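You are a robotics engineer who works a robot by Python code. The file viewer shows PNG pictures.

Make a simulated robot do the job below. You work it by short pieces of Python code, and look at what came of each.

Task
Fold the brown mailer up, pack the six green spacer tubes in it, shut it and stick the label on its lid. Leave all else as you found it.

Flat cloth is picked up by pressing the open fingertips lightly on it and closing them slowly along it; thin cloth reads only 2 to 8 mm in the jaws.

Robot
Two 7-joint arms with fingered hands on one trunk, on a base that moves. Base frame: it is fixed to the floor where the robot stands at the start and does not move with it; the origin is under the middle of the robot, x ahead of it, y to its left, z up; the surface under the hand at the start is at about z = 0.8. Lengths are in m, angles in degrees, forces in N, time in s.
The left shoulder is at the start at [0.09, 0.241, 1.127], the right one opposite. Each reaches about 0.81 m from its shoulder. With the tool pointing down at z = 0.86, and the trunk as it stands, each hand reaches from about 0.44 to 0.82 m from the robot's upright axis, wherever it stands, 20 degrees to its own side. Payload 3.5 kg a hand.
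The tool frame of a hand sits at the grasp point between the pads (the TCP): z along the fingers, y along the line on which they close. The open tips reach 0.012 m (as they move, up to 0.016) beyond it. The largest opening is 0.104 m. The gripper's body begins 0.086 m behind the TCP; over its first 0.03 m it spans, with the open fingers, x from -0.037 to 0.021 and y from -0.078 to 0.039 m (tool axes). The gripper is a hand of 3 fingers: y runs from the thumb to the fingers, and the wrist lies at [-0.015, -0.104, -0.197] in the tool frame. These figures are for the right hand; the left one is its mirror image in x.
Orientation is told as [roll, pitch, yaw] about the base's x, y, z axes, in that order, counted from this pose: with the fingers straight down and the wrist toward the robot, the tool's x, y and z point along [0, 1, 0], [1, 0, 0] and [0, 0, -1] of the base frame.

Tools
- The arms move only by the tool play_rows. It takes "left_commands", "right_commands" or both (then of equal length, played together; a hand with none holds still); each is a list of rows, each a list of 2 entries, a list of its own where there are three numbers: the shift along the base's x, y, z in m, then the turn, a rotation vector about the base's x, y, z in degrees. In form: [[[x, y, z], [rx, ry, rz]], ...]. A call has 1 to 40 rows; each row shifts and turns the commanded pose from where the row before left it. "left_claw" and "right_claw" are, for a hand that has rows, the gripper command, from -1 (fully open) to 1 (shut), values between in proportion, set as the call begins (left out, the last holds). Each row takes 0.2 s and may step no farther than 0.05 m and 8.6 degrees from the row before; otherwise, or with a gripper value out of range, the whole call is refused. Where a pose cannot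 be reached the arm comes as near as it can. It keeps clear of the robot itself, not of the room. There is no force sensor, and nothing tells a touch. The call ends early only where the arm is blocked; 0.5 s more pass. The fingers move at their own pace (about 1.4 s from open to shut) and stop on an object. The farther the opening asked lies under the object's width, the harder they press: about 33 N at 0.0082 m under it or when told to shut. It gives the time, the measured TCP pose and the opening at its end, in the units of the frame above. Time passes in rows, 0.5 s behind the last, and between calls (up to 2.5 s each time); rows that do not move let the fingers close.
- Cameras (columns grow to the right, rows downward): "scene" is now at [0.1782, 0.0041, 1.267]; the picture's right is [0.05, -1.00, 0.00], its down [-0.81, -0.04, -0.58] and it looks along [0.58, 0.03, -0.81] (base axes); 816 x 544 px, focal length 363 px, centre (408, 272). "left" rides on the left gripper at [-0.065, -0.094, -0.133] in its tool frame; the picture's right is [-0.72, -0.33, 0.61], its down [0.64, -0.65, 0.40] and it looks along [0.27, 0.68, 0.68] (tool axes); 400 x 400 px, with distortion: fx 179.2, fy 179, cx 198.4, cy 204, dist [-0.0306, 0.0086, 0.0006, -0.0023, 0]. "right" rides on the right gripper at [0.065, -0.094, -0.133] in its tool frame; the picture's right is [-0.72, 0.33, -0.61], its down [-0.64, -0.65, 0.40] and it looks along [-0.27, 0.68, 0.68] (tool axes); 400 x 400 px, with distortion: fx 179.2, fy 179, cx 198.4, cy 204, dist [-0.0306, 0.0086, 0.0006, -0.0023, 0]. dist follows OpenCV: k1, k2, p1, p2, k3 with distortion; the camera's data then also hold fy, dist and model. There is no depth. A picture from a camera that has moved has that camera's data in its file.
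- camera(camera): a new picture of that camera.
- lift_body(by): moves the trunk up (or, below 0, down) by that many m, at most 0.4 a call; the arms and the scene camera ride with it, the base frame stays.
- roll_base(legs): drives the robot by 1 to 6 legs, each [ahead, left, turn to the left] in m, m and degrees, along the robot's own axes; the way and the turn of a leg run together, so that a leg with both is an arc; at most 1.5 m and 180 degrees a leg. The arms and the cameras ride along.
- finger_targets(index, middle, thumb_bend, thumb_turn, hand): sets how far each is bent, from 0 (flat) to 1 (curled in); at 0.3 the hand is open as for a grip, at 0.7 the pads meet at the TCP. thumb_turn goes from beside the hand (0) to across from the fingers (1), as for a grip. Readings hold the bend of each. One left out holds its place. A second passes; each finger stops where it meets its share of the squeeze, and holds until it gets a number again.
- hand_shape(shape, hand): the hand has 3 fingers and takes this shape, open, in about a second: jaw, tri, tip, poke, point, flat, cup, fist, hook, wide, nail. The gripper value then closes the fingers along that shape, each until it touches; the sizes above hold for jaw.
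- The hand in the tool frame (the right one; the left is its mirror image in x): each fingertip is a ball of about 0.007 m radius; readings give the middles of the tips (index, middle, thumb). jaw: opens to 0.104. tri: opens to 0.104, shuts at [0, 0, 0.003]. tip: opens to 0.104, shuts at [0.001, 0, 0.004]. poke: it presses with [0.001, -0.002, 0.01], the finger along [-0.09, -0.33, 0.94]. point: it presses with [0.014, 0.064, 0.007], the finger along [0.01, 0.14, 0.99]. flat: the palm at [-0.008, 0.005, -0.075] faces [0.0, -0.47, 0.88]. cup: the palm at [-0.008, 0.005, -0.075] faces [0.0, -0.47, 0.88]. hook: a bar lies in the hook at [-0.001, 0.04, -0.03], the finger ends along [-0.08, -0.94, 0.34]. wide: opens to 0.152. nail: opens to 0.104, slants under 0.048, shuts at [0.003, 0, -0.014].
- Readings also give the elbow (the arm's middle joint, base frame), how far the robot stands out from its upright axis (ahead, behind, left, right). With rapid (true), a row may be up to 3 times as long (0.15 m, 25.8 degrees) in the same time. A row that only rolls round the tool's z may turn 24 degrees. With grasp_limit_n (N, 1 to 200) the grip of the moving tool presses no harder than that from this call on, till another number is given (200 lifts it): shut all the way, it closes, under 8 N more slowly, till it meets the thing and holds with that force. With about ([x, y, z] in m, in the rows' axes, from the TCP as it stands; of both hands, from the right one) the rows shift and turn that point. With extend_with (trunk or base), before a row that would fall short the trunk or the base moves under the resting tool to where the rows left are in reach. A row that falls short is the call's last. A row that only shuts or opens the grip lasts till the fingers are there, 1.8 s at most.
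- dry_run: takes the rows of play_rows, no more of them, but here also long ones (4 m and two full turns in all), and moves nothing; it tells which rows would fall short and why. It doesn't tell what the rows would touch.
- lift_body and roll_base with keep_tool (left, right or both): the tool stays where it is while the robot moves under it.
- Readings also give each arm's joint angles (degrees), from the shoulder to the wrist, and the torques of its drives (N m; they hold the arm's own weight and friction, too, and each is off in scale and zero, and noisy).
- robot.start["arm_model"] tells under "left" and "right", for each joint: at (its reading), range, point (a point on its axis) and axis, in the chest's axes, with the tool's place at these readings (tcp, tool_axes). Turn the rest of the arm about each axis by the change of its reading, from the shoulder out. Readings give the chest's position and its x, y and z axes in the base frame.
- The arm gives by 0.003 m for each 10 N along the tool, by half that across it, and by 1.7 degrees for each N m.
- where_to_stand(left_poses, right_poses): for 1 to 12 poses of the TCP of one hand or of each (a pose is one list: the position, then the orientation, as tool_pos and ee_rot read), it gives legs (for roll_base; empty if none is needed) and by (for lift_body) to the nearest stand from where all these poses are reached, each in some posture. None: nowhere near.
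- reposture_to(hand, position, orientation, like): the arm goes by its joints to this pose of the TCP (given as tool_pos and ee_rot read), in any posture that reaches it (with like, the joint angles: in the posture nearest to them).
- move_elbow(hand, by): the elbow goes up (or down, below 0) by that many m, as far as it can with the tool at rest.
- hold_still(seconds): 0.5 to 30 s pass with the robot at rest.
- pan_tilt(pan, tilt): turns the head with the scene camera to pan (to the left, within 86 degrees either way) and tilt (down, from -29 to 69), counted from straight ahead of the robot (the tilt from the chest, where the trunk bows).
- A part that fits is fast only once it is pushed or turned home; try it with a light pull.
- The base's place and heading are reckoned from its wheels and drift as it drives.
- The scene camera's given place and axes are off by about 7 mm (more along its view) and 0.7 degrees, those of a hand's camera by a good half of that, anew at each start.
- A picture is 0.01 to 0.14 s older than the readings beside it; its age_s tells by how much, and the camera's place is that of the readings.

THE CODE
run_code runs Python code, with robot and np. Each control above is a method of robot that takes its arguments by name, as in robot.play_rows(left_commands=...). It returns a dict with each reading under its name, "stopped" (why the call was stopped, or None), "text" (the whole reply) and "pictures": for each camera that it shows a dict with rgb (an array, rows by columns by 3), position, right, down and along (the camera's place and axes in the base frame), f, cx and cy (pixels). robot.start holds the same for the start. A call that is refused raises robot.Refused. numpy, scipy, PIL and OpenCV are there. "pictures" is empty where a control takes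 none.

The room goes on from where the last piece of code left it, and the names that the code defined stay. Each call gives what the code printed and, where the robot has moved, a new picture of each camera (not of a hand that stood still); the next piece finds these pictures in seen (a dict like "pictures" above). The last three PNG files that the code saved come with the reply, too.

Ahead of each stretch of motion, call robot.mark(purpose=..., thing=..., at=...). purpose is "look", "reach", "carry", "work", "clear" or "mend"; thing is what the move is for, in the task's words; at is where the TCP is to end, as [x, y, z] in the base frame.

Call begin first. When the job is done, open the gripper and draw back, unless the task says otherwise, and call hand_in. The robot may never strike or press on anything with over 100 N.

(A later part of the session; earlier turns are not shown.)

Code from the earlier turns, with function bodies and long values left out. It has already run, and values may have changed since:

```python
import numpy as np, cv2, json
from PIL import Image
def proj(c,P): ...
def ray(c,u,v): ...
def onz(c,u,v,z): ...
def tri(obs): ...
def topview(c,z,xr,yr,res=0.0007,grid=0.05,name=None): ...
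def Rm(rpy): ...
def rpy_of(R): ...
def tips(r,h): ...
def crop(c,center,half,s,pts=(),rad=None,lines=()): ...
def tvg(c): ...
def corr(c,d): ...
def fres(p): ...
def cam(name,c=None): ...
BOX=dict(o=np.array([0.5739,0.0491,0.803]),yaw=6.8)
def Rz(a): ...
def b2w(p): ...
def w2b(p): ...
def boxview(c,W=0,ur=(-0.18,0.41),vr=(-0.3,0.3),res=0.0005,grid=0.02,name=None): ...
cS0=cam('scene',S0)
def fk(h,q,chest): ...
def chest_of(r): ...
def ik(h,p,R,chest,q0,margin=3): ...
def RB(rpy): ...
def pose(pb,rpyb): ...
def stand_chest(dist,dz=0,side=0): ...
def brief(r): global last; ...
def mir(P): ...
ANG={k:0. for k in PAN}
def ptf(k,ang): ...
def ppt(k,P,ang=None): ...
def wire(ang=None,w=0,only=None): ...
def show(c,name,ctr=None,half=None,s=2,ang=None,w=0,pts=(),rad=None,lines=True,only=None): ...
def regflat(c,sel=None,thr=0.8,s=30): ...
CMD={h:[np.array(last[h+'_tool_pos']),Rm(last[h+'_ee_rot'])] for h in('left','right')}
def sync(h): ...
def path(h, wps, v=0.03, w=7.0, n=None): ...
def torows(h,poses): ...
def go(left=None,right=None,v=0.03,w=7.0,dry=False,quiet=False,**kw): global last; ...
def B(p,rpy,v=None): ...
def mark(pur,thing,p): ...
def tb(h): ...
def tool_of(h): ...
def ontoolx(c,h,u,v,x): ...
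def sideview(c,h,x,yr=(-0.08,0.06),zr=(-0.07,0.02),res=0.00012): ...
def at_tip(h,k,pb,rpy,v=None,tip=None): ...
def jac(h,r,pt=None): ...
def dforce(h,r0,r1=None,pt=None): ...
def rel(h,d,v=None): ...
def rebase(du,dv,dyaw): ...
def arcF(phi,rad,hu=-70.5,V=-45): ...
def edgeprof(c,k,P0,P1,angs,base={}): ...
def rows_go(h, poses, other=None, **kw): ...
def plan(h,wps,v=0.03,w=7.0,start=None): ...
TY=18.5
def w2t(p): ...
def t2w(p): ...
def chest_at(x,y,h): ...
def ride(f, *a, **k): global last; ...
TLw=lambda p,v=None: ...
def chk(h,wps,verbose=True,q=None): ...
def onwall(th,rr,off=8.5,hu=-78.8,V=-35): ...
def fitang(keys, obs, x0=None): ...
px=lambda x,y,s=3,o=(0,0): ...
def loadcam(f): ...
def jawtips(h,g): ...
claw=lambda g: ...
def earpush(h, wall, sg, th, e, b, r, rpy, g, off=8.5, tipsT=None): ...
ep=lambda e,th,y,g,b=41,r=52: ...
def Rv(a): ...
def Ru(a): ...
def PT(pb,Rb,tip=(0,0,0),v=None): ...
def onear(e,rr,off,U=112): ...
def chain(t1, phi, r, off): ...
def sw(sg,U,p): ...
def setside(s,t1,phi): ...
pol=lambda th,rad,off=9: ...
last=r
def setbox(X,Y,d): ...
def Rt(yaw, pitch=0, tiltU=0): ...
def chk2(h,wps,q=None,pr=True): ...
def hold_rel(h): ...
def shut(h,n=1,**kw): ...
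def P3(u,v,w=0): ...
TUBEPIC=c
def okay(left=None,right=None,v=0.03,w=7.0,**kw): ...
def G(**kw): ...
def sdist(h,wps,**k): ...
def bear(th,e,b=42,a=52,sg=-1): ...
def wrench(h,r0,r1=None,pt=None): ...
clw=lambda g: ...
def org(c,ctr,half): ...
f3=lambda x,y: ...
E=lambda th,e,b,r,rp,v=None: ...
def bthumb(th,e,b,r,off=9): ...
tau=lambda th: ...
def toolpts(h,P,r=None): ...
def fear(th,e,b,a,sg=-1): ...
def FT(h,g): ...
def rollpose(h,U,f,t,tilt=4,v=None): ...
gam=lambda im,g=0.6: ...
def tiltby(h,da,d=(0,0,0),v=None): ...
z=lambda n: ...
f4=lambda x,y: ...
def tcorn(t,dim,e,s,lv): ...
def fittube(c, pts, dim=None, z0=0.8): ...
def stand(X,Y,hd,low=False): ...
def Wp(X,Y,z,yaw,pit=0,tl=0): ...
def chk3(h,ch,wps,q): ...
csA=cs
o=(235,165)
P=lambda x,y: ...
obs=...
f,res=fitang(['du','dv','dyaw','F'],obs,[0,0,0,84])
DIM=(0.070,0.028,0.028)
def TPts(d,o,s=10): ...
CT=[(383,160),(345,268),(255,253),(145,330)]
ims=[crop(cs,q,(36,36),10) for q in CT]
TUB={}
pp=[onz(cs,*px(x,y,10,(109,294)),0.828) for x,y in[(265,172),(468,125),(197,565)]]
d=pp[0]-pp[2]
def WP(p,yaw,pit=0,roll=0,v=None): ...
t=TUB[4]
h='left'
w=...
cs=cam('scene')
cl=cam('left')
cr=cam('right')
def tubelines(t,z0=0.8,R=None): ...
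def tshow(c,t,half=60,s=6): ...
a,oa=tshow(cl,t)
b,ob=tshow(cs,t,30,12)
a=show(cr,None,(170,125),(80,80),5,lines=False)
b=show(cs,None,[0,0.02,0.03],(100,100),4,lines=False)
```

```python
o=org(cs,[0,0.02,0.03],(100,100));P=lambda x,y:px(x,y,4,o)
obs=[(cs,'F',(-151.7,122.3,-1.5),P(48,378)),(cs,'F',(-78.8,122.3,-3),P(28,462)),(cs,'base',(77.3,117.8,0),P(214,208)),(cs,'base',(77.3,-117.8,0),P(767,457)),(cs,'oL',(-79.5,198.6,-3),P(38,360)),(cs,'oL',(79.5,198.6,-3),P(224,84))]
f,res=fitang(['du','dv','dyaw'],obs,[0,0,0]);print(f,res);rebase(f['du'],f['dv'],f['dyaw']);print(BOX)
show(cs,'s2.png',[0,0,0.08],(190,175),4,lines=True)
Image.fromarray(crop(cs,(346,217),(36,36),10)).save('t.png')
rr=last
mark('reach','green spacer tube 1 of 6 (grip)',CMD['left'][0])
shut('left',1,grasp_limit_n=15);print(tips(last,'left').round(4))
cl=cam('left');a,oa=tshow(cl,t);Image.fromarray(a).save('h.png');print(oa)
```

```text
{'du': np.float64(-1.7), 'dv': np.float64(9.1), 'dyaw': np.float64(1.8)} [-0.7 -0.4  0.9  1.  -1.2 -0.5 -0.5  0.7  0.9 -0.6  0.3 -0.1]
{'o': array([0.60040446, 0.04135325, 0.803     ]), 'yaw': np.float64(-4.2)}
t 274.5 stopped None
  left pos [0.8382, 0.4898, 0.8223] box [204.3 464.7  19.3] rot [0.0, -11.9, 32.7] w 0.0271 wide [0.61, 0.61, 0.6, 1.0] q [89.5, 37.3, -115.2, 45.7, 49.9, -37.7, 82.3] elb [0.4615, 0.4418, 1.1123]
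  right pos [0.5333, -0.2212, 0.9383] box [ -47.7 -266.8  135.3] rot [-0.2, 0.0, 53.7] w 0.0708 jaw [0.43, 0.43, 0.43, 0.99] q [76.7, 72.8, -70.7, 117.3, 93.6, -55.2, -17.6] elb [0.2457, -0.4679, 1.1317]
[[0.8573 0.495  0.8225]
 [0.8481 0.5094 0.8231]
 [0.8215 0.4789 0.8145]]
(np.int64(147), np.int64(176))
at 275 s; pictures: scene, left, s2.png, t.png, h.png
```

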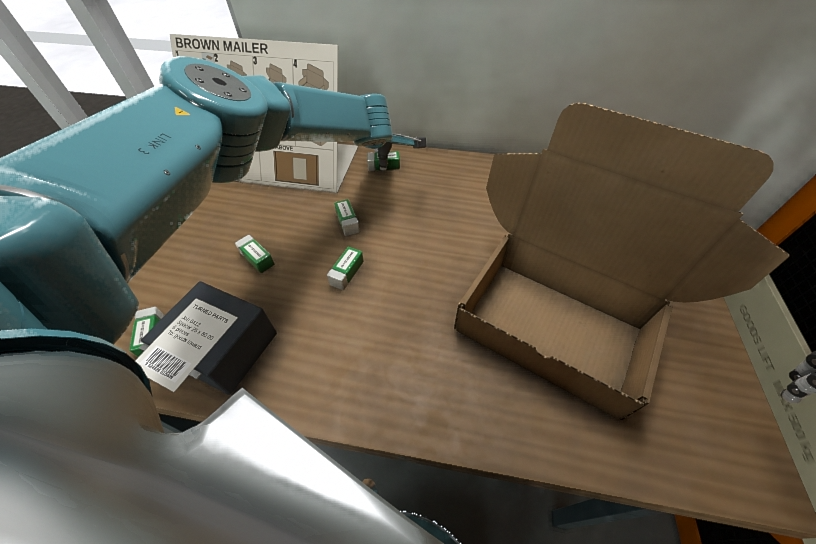

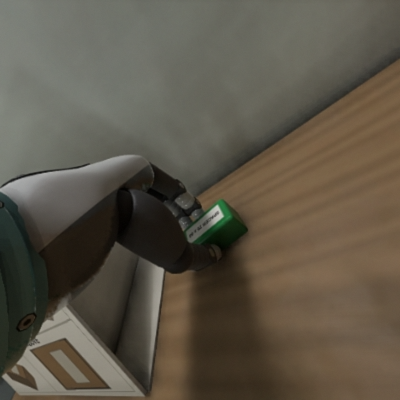

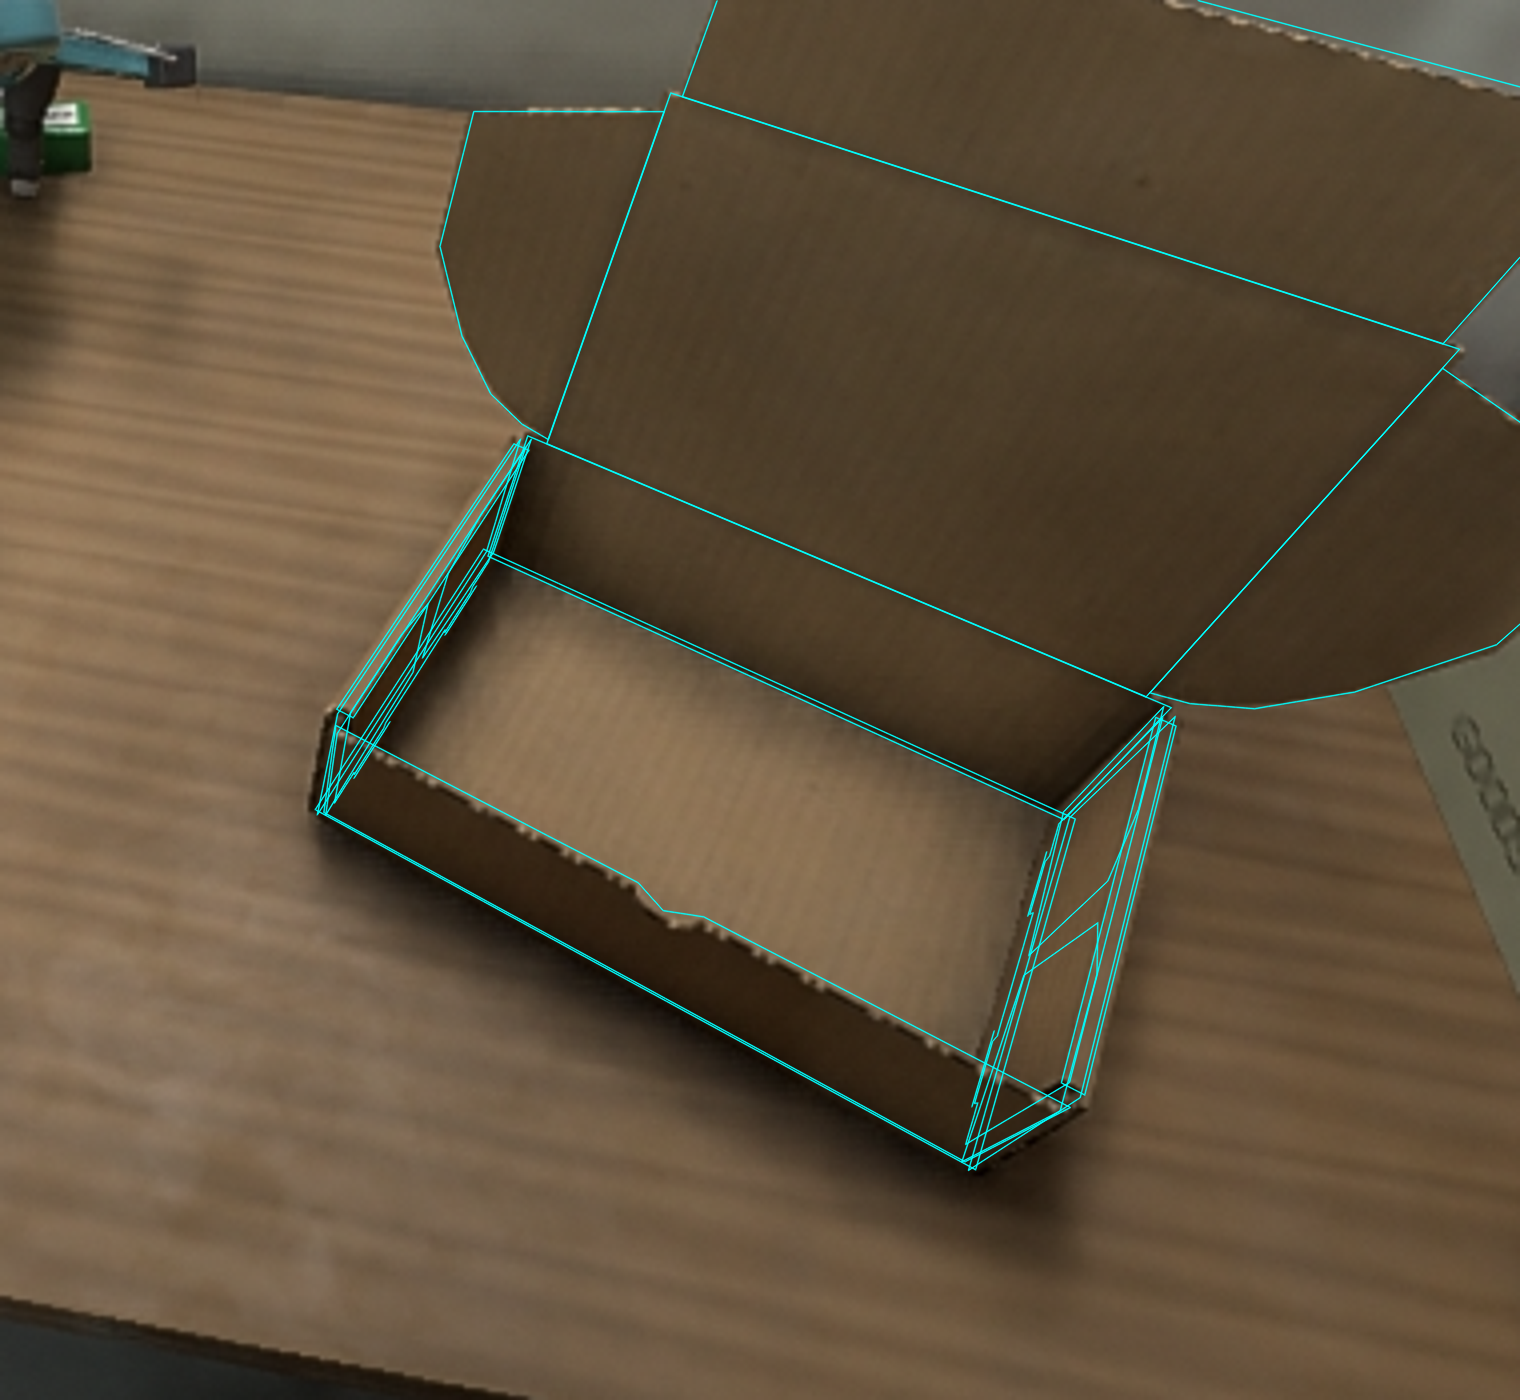

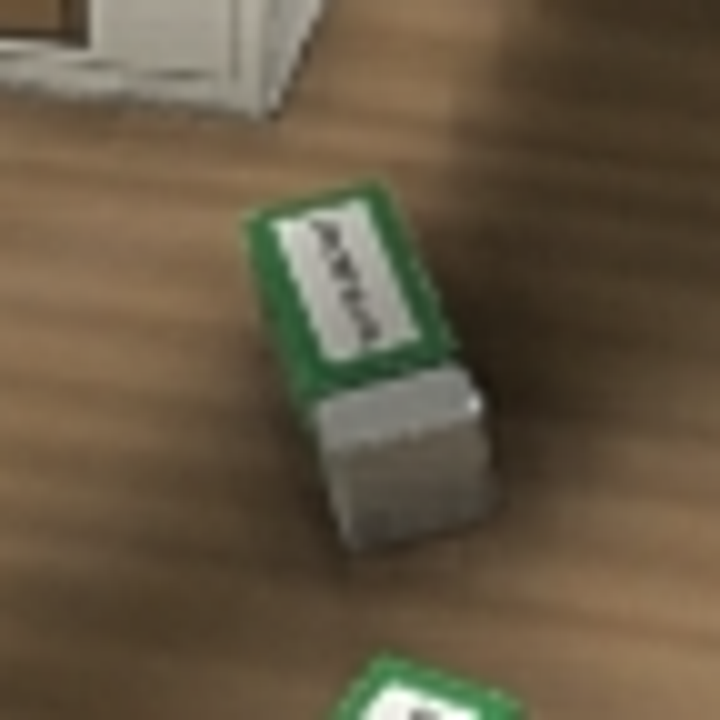

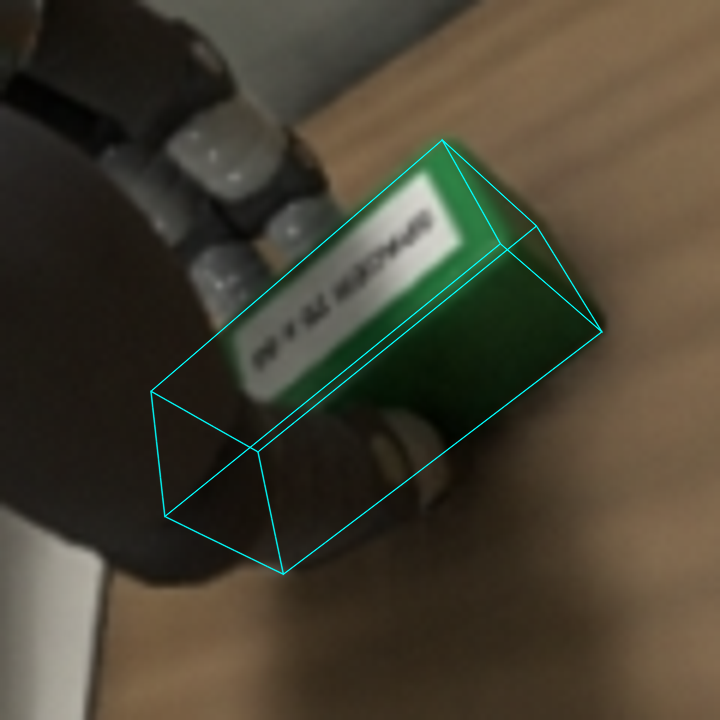

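```python
TUB[2]=fittube(cs,TPts([(-1,1,245,215),(-1,1,385,180),(1,1,328,450),(1,1,485,415),(1,0,348,555),(1,0,500,515)],(310,181)),DIM)[0];print(TUB[2])
h='left'
w=[WP([t[0]-0.012,t[1]-0.008,0.86],t[2]-90,-12,v=0.025),PT((45,310,120),Rt(-5,-12),v=0.048),PT((0,130,125),Rt(-55,-12),v=0.048),PT((0,-40,108),Rt(-88,-12),v=0.045),PT((0,-51,60),Rt(-90,-12),v=0.035),PT((0,-51,23),Rt(-90,-12),v=0.015)]
print(sdist(h,w));chk2(h,w)
mark('carry','green spacer tube 1 of 6',w[-1][0])
G(left=w,w=8.4)
cs=cam('scene');cl=cam('left')
def btube(U,V,psi=0): p=b2w([U/1000,V/1000,0]);return [p[0],p[1],BOX['yaw']+psi]
def tshow(c,t,half=60,s=6,z0=0.8):
    q=proj(c,np.array([t[0],t[1],0.814]))[0].round().astype(int);return crop(c,q,(half,half),s,lines=tubelines(t,z0)),(q[0]-half,q[1]-half)
a,oa=tshow(cl,btube(0,-51),z0=0.803);b,ob=tshow(cs,btube(0,-51),60,6,0.803);Image.fromarray(gam(np.hstack([a,b]))).save('t.png');print(oa,ob)
```

```text
[   0.64707603    0.45905722 -130.80871905]
[0.56  0.546 0.526 0.492 0.46  0.43  0.402 0.376 0.353 0.349 0.347 0.346
 0.347 0.35  0.354 0.361 0.373 0.391 0.411 0.433 0.459 0.472 0.481 0.485
 0.49 ]
    l [193. 457.  57.] [  96.   43. -115.   58.   48.  -45.   85.] 0.0 elb [0.21 0.74 0.34]
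    l [ 45. 310. 120.] [ 107.   72. -114.  117.   39.  -43.   66.] 0.0 elb [0.13 0.88 0.37]
    l [ -0. 130. 125.] [ 105.   57. -110.  115.   82.  -26.    6.] 0.0 elb [0.18 0.81 0.38]
    l [  0. -40. 108.] [ 88.  26. -91.  87. 110. -42. -41.] 0.0 elb [0.21 0.65 0.31]
    l [  0. -51.  60.] [ 83.  22. -91.  81. 111. -42. -48.] 0.0 elb [0.2  0.64 0.28]
    l [  0. -51.  23.] [ 78.  21. -91.  77. 111. -40. -53.] 0.0 elb [0.2  0.63 0.26]
t 279.2 stopped None
  left pos [0.5961, -0.0085, 0.8278] box [ -0.6 -50.   24.8] rot [-0.1, -11.9, -94.0] w 0.0259 wide [0.61, 0.61, 0.6, 1.0] q [83.2, 20.7, -98.3, 77.9, 118.1, -35.7, -55.1] elb [0.4827, 0.359, 1.0834]
  right pos [0.5334, -0.2213, 0.9384] box [ -47.6 -266.9  135.4] rot [-0.2, 0.0, 53.7] w 0.0708 jaw [0.43, 0.43, 0.43, 0.99] q [76.7, 72.8, -70.7, 117.3, 93.6, -55.2, -17.6] elb [0.2457, -0.4679, 1.1317]
  err left [-0.6  1.   1.8] [0.1 0.1 0.2]
(np.int64(148), np.int64(181)) (np.int64(525), np.int64(282))
at 279 s; pictures: scene, left, t.png
```

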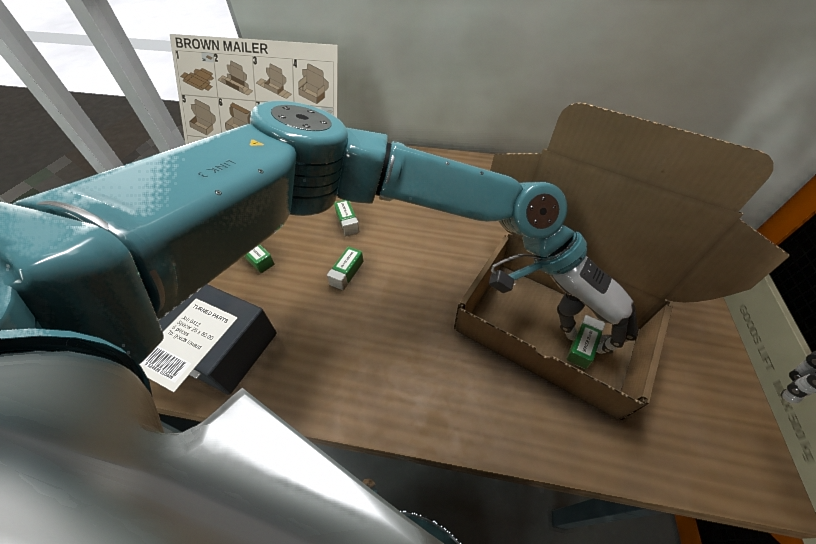

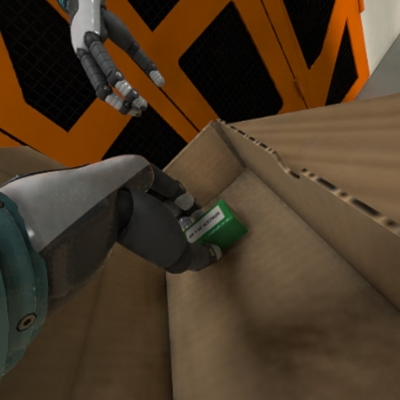

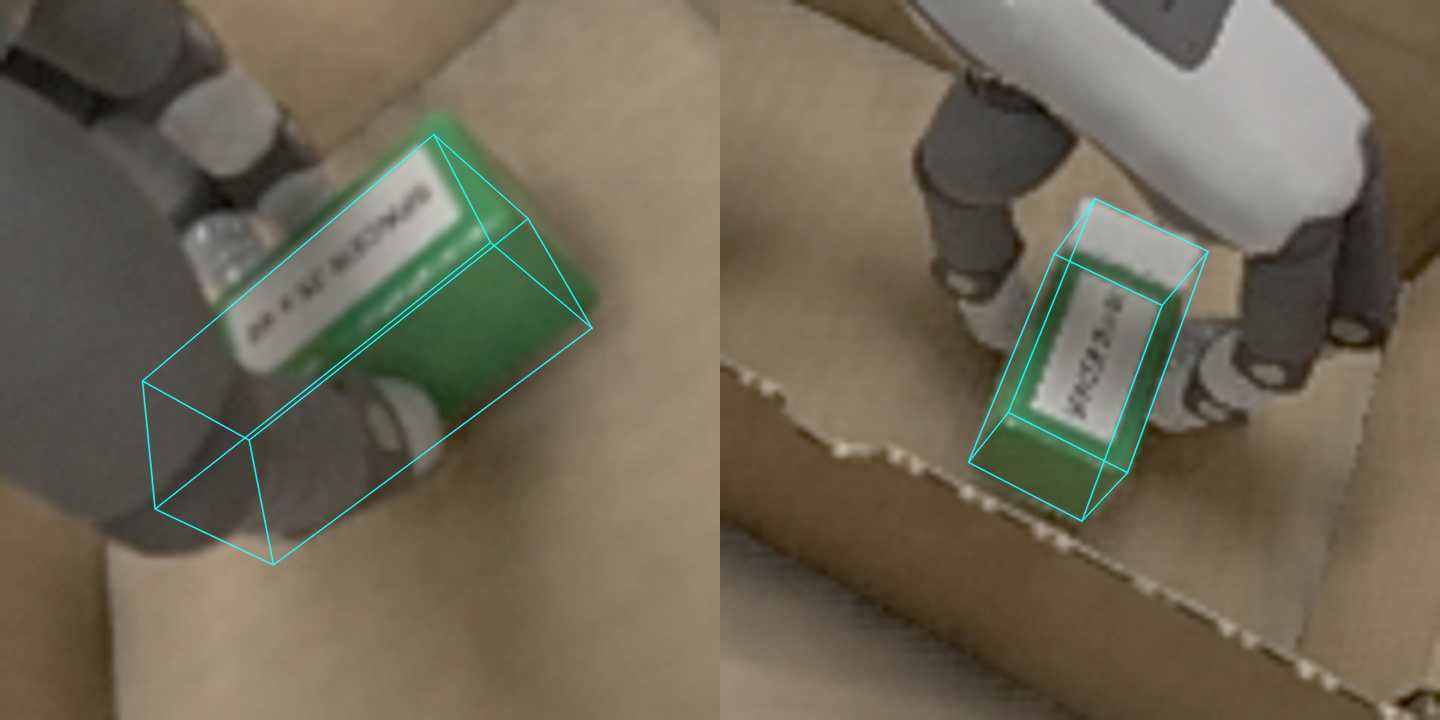

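```python
h='left'
G(left=[rel(h,(0,0,-3))],quiet=True)
TC=np.array([0.001,0,0])
def grip(t,z,yaw,v=None,back=0):
    R=Rm([0,0,yaw]);x=(np.array([t[0],t[1],z])-R@TC-back*R[:,1],R);return x if v is None else x+(v,)
t=TUB[2];yw=t[2]+180
w=[rel(h,(0,0,2),0.002),PT((0,-48,58),Rt(-90,-12),v=0.03),PT((0,0,108),Rt(-80,-8),v=0.045),PT((0,140,118),Rt(-35,-4),v=0.048),
   grip(t,0.875,yw,0.048,0.01),grip(t,0.8155,yw,0.025)]
print(sdist(h,w));chk2(h,w)
mark('reach','green spacer tube 2 of 6',w[-1][0])
G(left=w,left_claw=clw(92),w=8.4)
cs=cam('scene');cl=cam('left')
a,oa=tshow(cl,t);b,ob=tshow(cs,btube(0,-51),60,6,0.803);Image.fromarray(gam(np.hstack([a,b]))).save('t.png');print(oa,ob)
```

```text
[0.491 0.491 0.481 0.457 0.431 0.414 0.397 0.382 0.369 0.357 0.346 0.338
 0.333 0.329 0.326 0.326 0.327 0.33  0.334 0.341 0.348 0.358 0.369 0.382
 0.393 0.404 0.415]
    l [  0. -51.  22.] [ 83.  20. -98.  77. 118. -36. -56.] 0.0 elb [0.2  0.63 0.28]
    l [ -0. -48.  58.] [ 87.  22. -98.  81. 118. -37. -52.] 0.0 elb [0.21 0.64 0.3 ]
    l [  0.   0. 108.] [ 100.   31. -105.   95.  110.  -33.  -29.] 0.0 elb [0.22 0.68 0.36]
    l [  0. 140. 118.] [ 93.  55. -94. 120.  57. -50.  41.] 0.0 elb [0.18 0.8  0.34]
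    l [ 11. 411.  72.] [ 87.  67. -94. 108.  44. -83. 102.] 0.0 elb [0.15 0.86 0.34]
    l [ 17. 419.  13.] [ 81.  64. -97. 101.  39. -75. 105.] 0.0 elb [0.15 0.85 0.32]
t 284.6 stopped None
  left pos [0.6459, 0.4596, 0.8156] box [ 14.7 420.5  12.6] rot [-0.2, 0.0, 49.1] w 0.0912 wide [0.35, 0.35, 0.35, 0.98] q [97.3, 62.6, -117.6, 101.6, 43.0, -69.9, 111.3] elb [0.3736, 0.5443, 1.1482]
  right pos [0.5334, -0.2212, 0.9384] box [ -47.6 -266.8  135.4] rot [-0.2, 0.0, 53.7] w 0.0708 jaw [0.43, 0.43, 0.43, 0.99] q [76.7, 72.8, -70.7, 117.4, 93.6, -55.3, -17.6] elb [0.2457, -0.4679, 1.1317]
  err left [-2.   1.1  0.1] [-0.1 -0.2 -0.1]
(np.int64(144), np.int64(174)) (np.int64(525), np.int64(282))
at 285 s; pictures: scene, left, t.png
```

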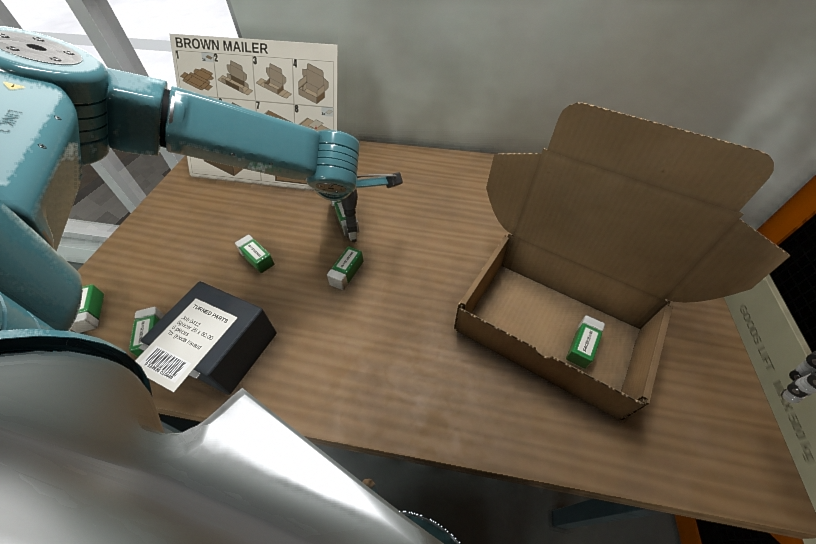

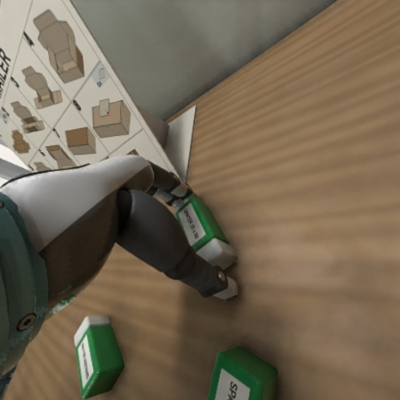

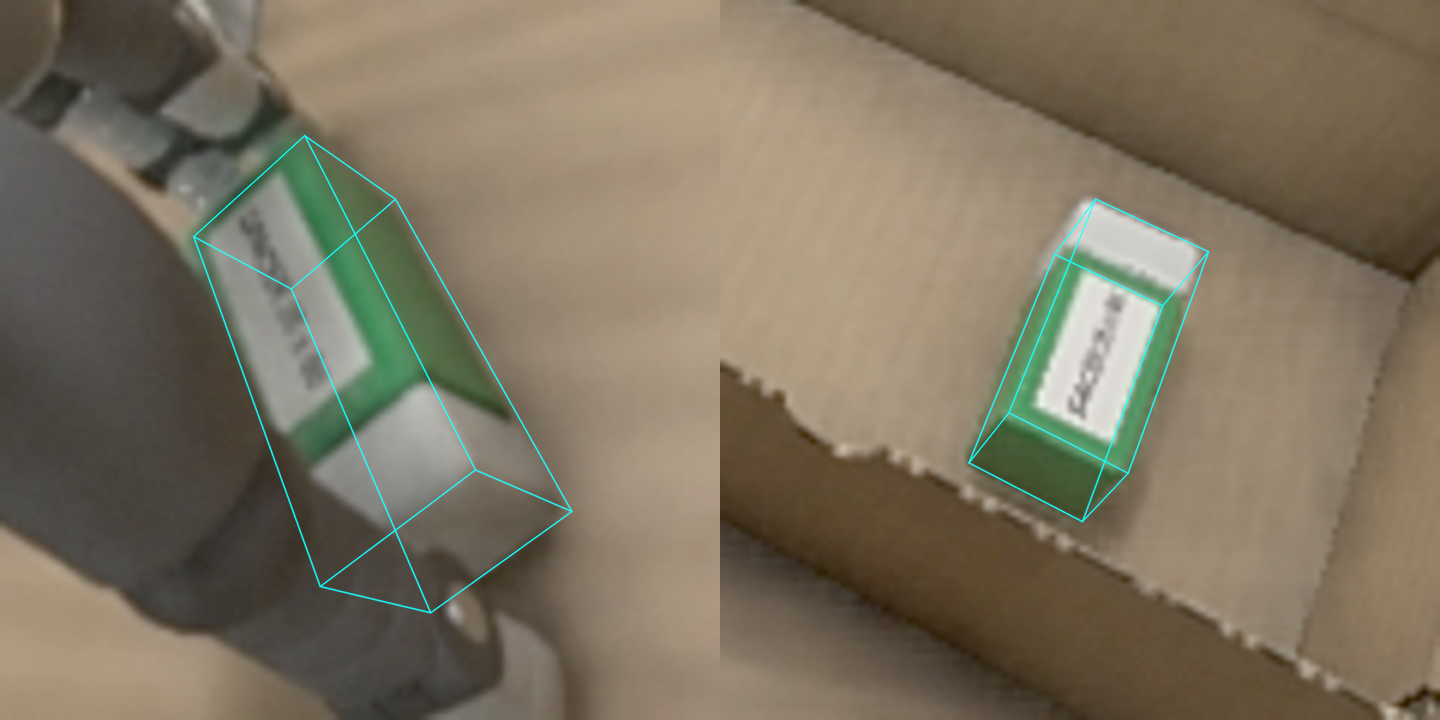

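```python
csT6=cs;h='left'
def inhand(t):
    # tube centre in tool x after the jaws have centred it along y
    R=Rm(last['left_ee_rot']);d=(np.array([t[0],t[1],0.814])-last['left_tool_pos'])@R;return d
def place(V,d):
    W=14+d[2]*1000
    return PT((0,V-d[0]*1000,W-0.7),Rt(0),v=0.014)
shut('left',1);d=inhand(t);print(d)
d[0]+=0.001
p=place(-85,d);pb=w2b(p[0])*1000
w=[rel(h,(0,0,40),0.025),PT((8,300,105),Rt(35),v=0.048),PT((0,140,112),Rt(12),v=0.048),PT((0,pb[1]+22,100),Rt(0),v=0.048),PT((0,pb[1],52),Rt(0),v=0.035),p]
print(sdist(h,w));chk2(h,w)
mark('carry','green spacer tube 2 of 6',w[-1][0])
G(left=w,w=8.4)
cs=cam('scene');cl=cam('left')
a,oa=tshow(cl,btube(0,-85),z0=0.803);b,ob=tshow(cs,btube(0,-85),60,6,0.803);Image.fromarray(gam(np.hstack([a,b]))).save('t.png');print(oa,ob)
```

```text
t 286.1 stopped None
  left pos [0.6457, 0.4595, 0.816] box [ 14.5 420.3  13. ] rot [-0.3, -0.1, 49.1] w 0.067 wide [0.45, 0.44, 0.44, 0.99] q [97.3, 62.7, -117.6, 101.8, 42.9, -69.9, 111.3] elb [0.3734, 0.5419, 1.1511]
  right pos [0.5334, -0.2212, 0.9383] box [ -47.6 -266.8  135.3] rot [-0.2, 0.0, 53.7] w 0.0708 jaw [0.43, 0.43, 0.43, 0.99] q [76.7, 72.8, -70.7, 117.3, 93.6, -55.3, -17.6] elb [0.2457, -0.4679, 1.1317]
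[-0.00131948  0.00056277  0.00200792]
[0.415 0.407 0.394 0.372 0.354 0.341 0.335 0.333 0.337 0.349 0.366 0.387
 0.411 0.433 0.448 0.455 0.458 0.463]
    l [ 17. 419.  53.] [ 102.   65. -116.  104.   47.  -74.  107.] 0.0 elb [0.16 0.85 0.36]
    l [  8. 300. 105.] [ 108.   58. -113.  119.   49.  -80.  104.] 0.0 elb [0.17 0.82 0.38]
    l [  0. 140. 112.] [ 106.   38. -110.  121.   49.  -80.  103.] 0.0 elb [0.21 0.72 0.39]
    l [  0. -63. 100.] [ 101.    4. -105.   97.   53.  -80.  101.] 0.0 elb [0.19 0.54 0.37]
    l [  0. -85.  52.] [  96.   -1. -108.   90.   48.  -77.  103.] 0.0 elb [0.18 0.52 0.34]
    l [  0. -85.  15.] [  92.   -2. -111.   86.   45.  -74.  104.] 0.0 elb [0.17 0.51 0.32]
t 290.0 stopped None
  left pos [0.5917, -0.0441, 0.8196] box [ -2.4 -85.9  16.6] rot [-0.4, 0.0, -4.3] w 0.0645 wide [0.45, 0.45, 0.45, 1.0] q [90.6, -1.5, -109.8, 87.2, 43.6, -74.9, 103.5] elb [0.4857, 0.2451, 1.1128]
  right pos [0.5333, -0.2212, 0.9383] box [ -47.7 -266.8  135.3] rot [-0.2, 0.0, 53.7] w 0.0708 jaw [0.43, 0.43, 0.43, 0.99] q [76.6, 72.7, -70.8, 117.3, 93.5, -55.2, -17.6] elb [0.249, -0.4683, 1.1296]
  err left [-2.4 -1.2  1.3] [-0.4  0.  -0.1]
(np.int64(144), np.int64(174)) (np.int64(548), np.int64(293))
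at 290 s; pictures: scene, left, t.png
```

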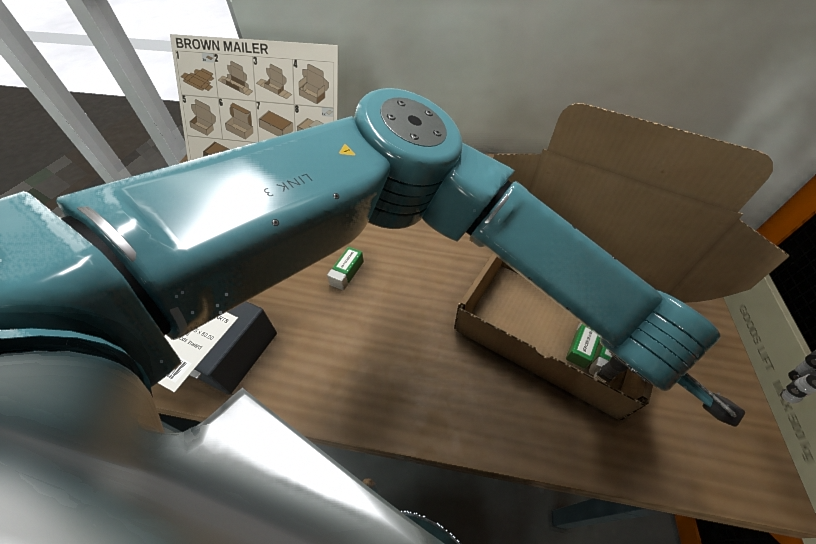

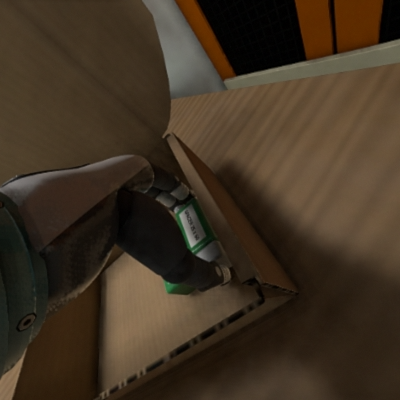

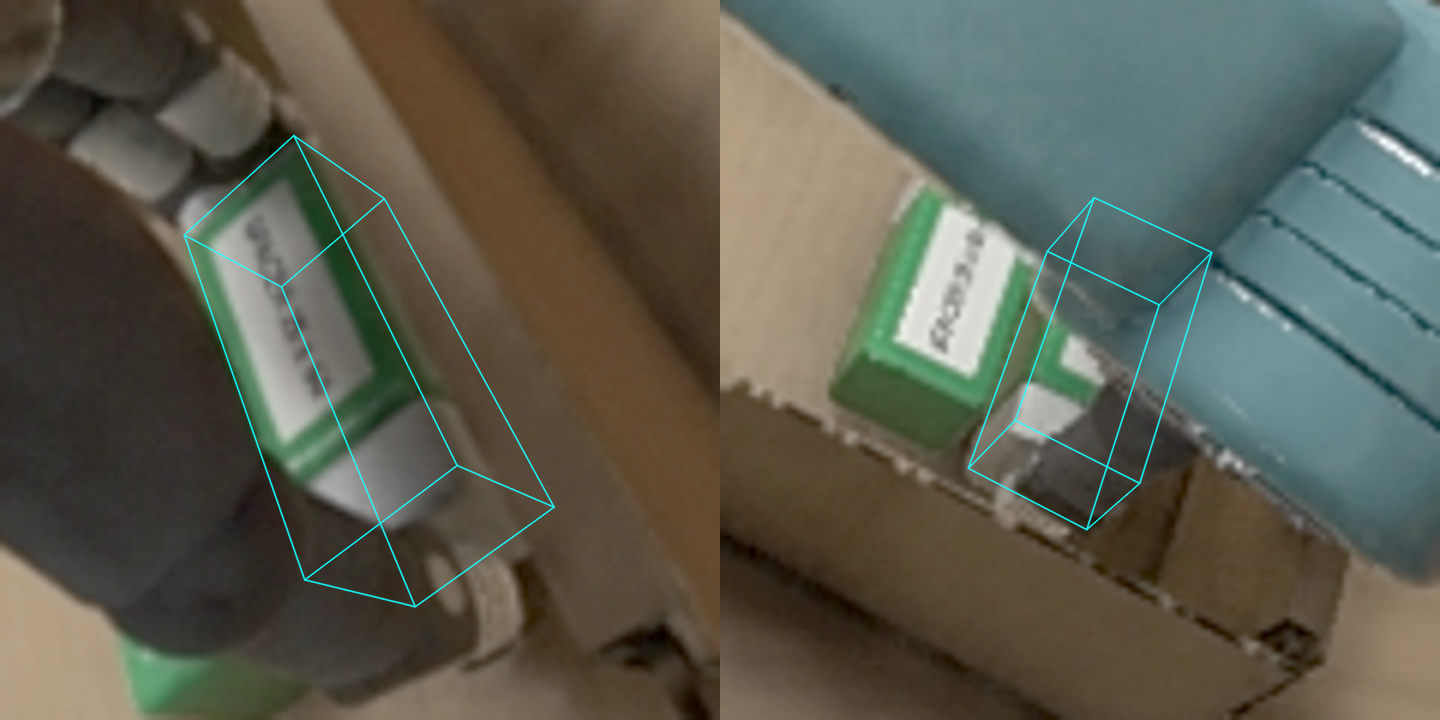

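```python
def leave(V): return [rel('left',(0,0,2),0.002),PT((0,V,52),Rt(0),v=0.035),PT((0,V+22,98),Rt(0),v=0.045)]
t=TUB[1];yw=t[2]-180
w=leave(-85)+[PT((-10,150,105),Rt(4),v=0.048),grip(t,0.87,yw,0.048),grip(t,0.8155,yw,0.025)]
print(sdist(h,w));chk2(h,w)
mark('reach','green spacer tube 3 of 6',w[-1][0])
G(left=w,left_claw=clw(90),w=8.4)
cs=cam('scene');cl=cam('left')
a,oa=tshow(cl,t);b=crop(cs,(590,345),(60,60),6,lines=tubelines(btube(0,-51),0.803)+tubelines(btube(0,-85),0.803));Image.fromarray(gam(np.hstack([a,b]))).save('t.png');print(oa,inhand(t))
Image.fromarray(gam(crop(csT6,(160,335),(125,70),6))).save('d.png')
```

```text
[0.463 0.462 0.453 0.435 0.409 0.382 0.359 0.339 0.324 0.305 0.289 0.28
 0.278 0.282 0.292 0.304]
    l [  0. -85.  17.] [  91.   -2. -110.   87.   44.  -75.  103.] 0.0 elb [0.17 0.52 0.32]
    l [  0. -85.  52.] [  94.   -1. -107.   90.   47.  -78.  102.] 0.0 elb [0.18 0.52 0.34]
    l [  0. -63.  98.] [ 100.    4. -104.   97.   51.  -81.  100.] 0.0 elb [0.19 0.54 0.36]
    l [-10. 150. 105.] [ 104.   44. -109.  124.   46.  -75.   95.] 0.0 elb [0.2  0.75 0.38]
    l [-84. 340.  67.] [ 100.   86. -115.  134.   35.  -58.   75.] 0.0 elb [0.07 0.92 0.36]
    l [-84. 340.  13.] [  92.   81. -119.  129.   23.  -52.   84.] 0.0 elb [0.09 0.91 0.35]
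t 293.4 stopped None
  left pos [0.5403, 0.3866, 0.8148] box [-85.2 339.9  11.8] rot [-0.2, 0.0, 3.9] w 0.0882 wide [0.36, 0.36, 0.37, 0.98] q [93.8, 81.8, -120.0, 129.5, 23.4, -52.5, 84.5] elb [0.2847, 0.588, 1.1429]
  right pos [0.5334, -0.2212, 0.9384] box [ -47.6 -266.8  135.4] rot [-0.2, 0.0, 53.7] w 0.0708 jaw [0.43, 0.43, 0.43, 0.99] q [77.0, 72.9, -70.5, 117.5, 93.7, -55.5, -17.4] elb [0.2496, -0.465, 1.1318]
  err left [-1.1  0.1 -0.7] [-0.2 -0.   0.2]
(np.int64(140), np.int64(174)) [0.00078026 0.00109114 0.00079728]
at 293 s; pictures: scene, left, t.png, d.png
```

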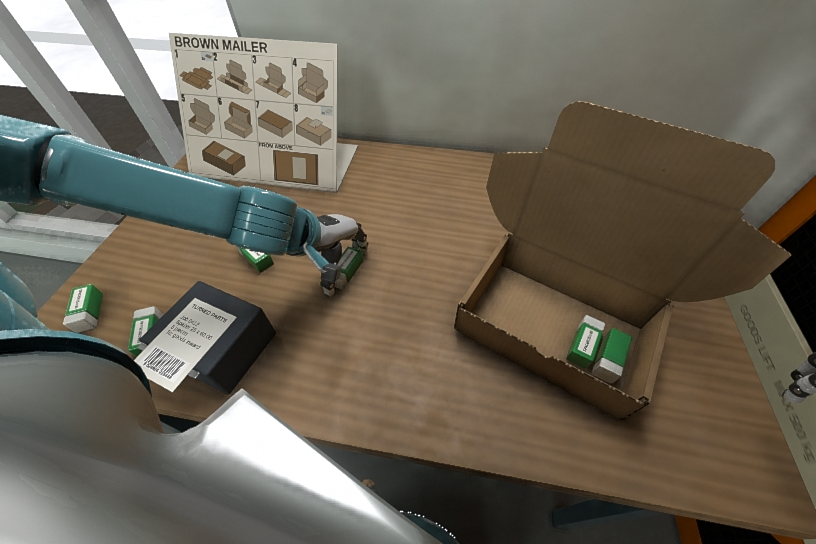

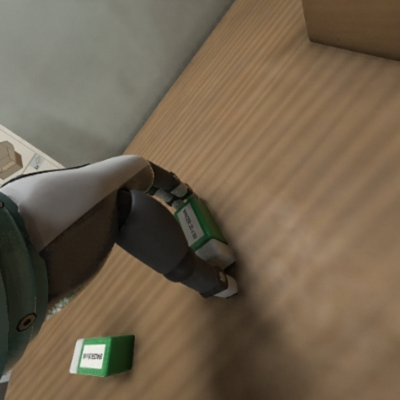

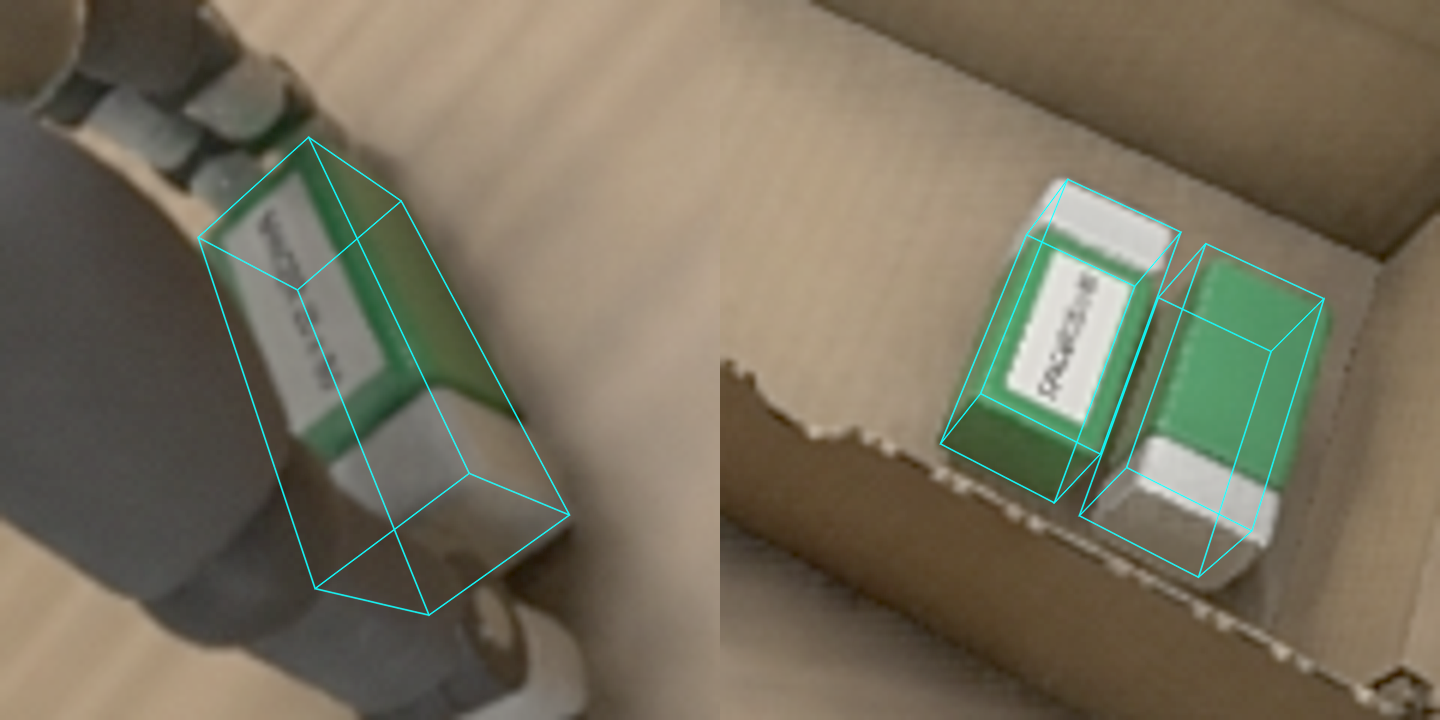

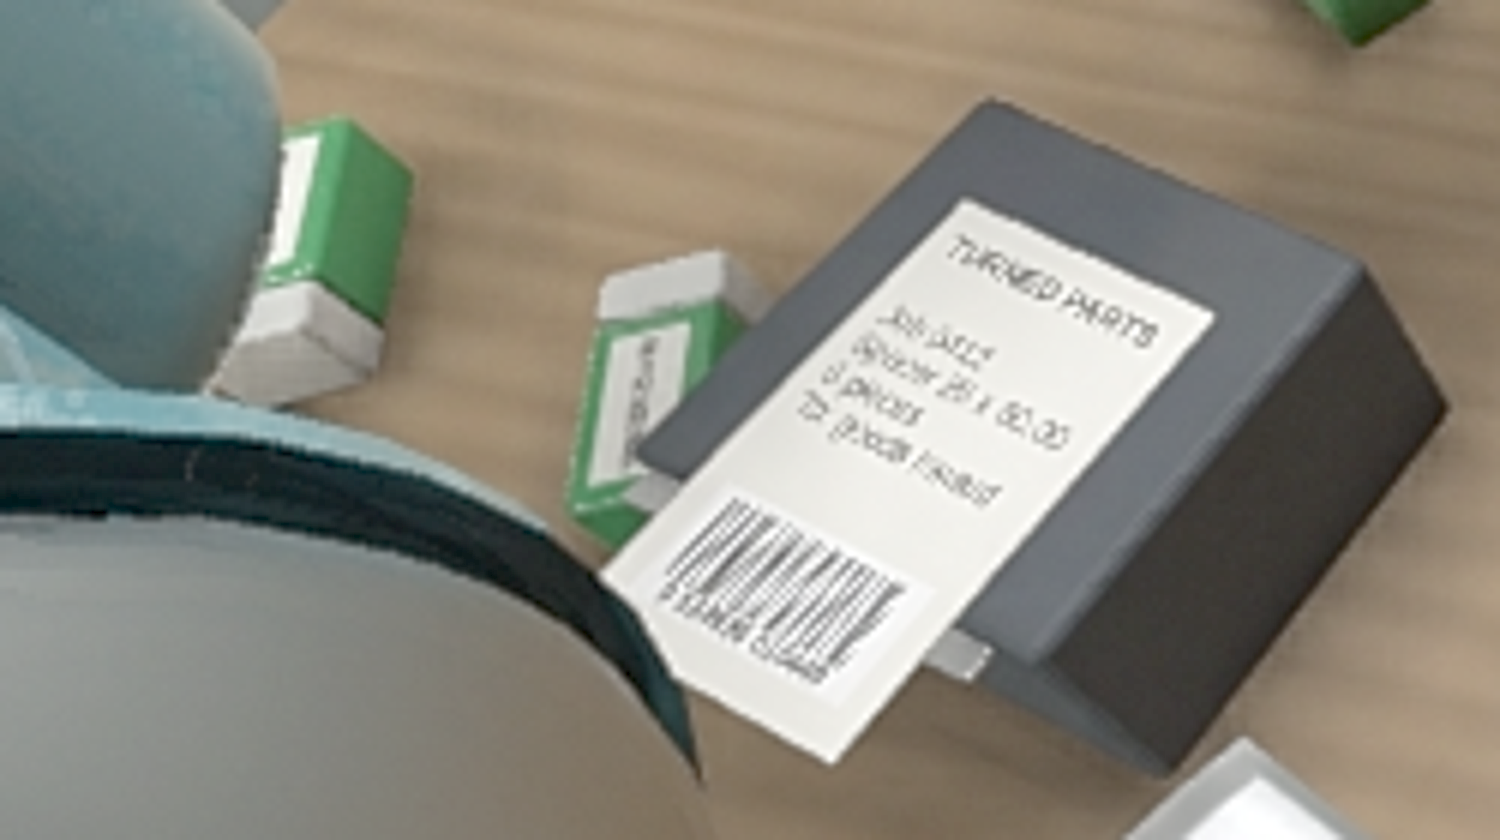

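```python
csD=cs;h='left'
shut('left',1);d=inhand(t);print(d)
p=place(-16,d);pb=w2b(p[0])*1000
w=[rel(h,(0,0,40),0.025),PT((-60,270,102),Rt(6),v=0.048),PT((-12,140,108),Rt(2),v=0.048),PT((1,pb[1]+22,100),Rt(0),v=0.048),PT((1,pb[1],52),Rt(0),v=0.035),p]
print(sdist(h,w))
mark('carry','green spacer tube 3 of 6',w[-1][0])
G(left=w,w=8.4)
cs=cam('scene');cl=cam('left')
a,oa=tshow(cl,btube(0,-16),z0=0.803);b,ob=tshow(cs,btube(0,-16),60,6,0.803);Image.fromarray(gam(np.hstack([a,b]))).save('t.png');print(oa,ob)
Image.fromarray(gam(crop(csD,(160,335),(125,70),6))).save('d.png')
```

```text
t 295.0 stopped None
  left pos [0.5402, 0.3861, 0.8165] box [-85.3 339.4  13.5] rot [-0.2, 0.0, 3.9] w 0.0667 wide [0.44, 0.43, 0.45, 0.99] q [93.9, 81.8, -119.9, 129.5, 23.6, -52.6, 84.4] elb [0.2847, 0.588, 1.1429]
  right pos [0.5334, -0.2212, 0.9383] box [ -47.6 -266.8  135.3] rot [-0.2, 0.0, 53.7] w 0.0708 jaw [0.43, 0.43, 0.43, 0.99] q [77.0, 72.9, -70.5, 117.5, 93.7, -55.5, -17.5] elb [0.2496, -0.465, 1.1318]
[0.00127824 0.00122492 0.00249555]
[0.302 0.29  0.279 0.271 0.273 0.287 0.306 0.326 0.346 0.369 0.392 0.406
 0.413 0.417 0.421]
t 298.2 stopped None
  left pos [0.5967, 0.0248, 0.8194] box [ -2.5 -16.8  16.4] rot [-0.5, 0.1, -4.3] w 0.066 wide [0.44, 0.44, 0.46, 0.99] q [91.4, 11.4, -110.2, 100.1, 39.5, -75.2, 104.1] elb [0.4931, 0.312, 1.1139]
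  right pos [0.5333, -0.2212, 0.9384] box [ -47.7 -266.8  135.4] rot [-0.2, 0.0, 53.7] w 0.0708 jaw [0.43, 0.43, 0.43, 0.99] q [76.9, 72.9, -70.6, 117.5, 93.7, -55.4, -17.5] elb [0.2496, -0.465, 1.1318]
  err left [-2.5  0.5  0.6] [-0.5  0.1 -0.1]
(np.int64(143), np.int64(173)) (np.int64(502), np.int64(270))
at 298 s; pictures: scene, left, t.png, d.png
```

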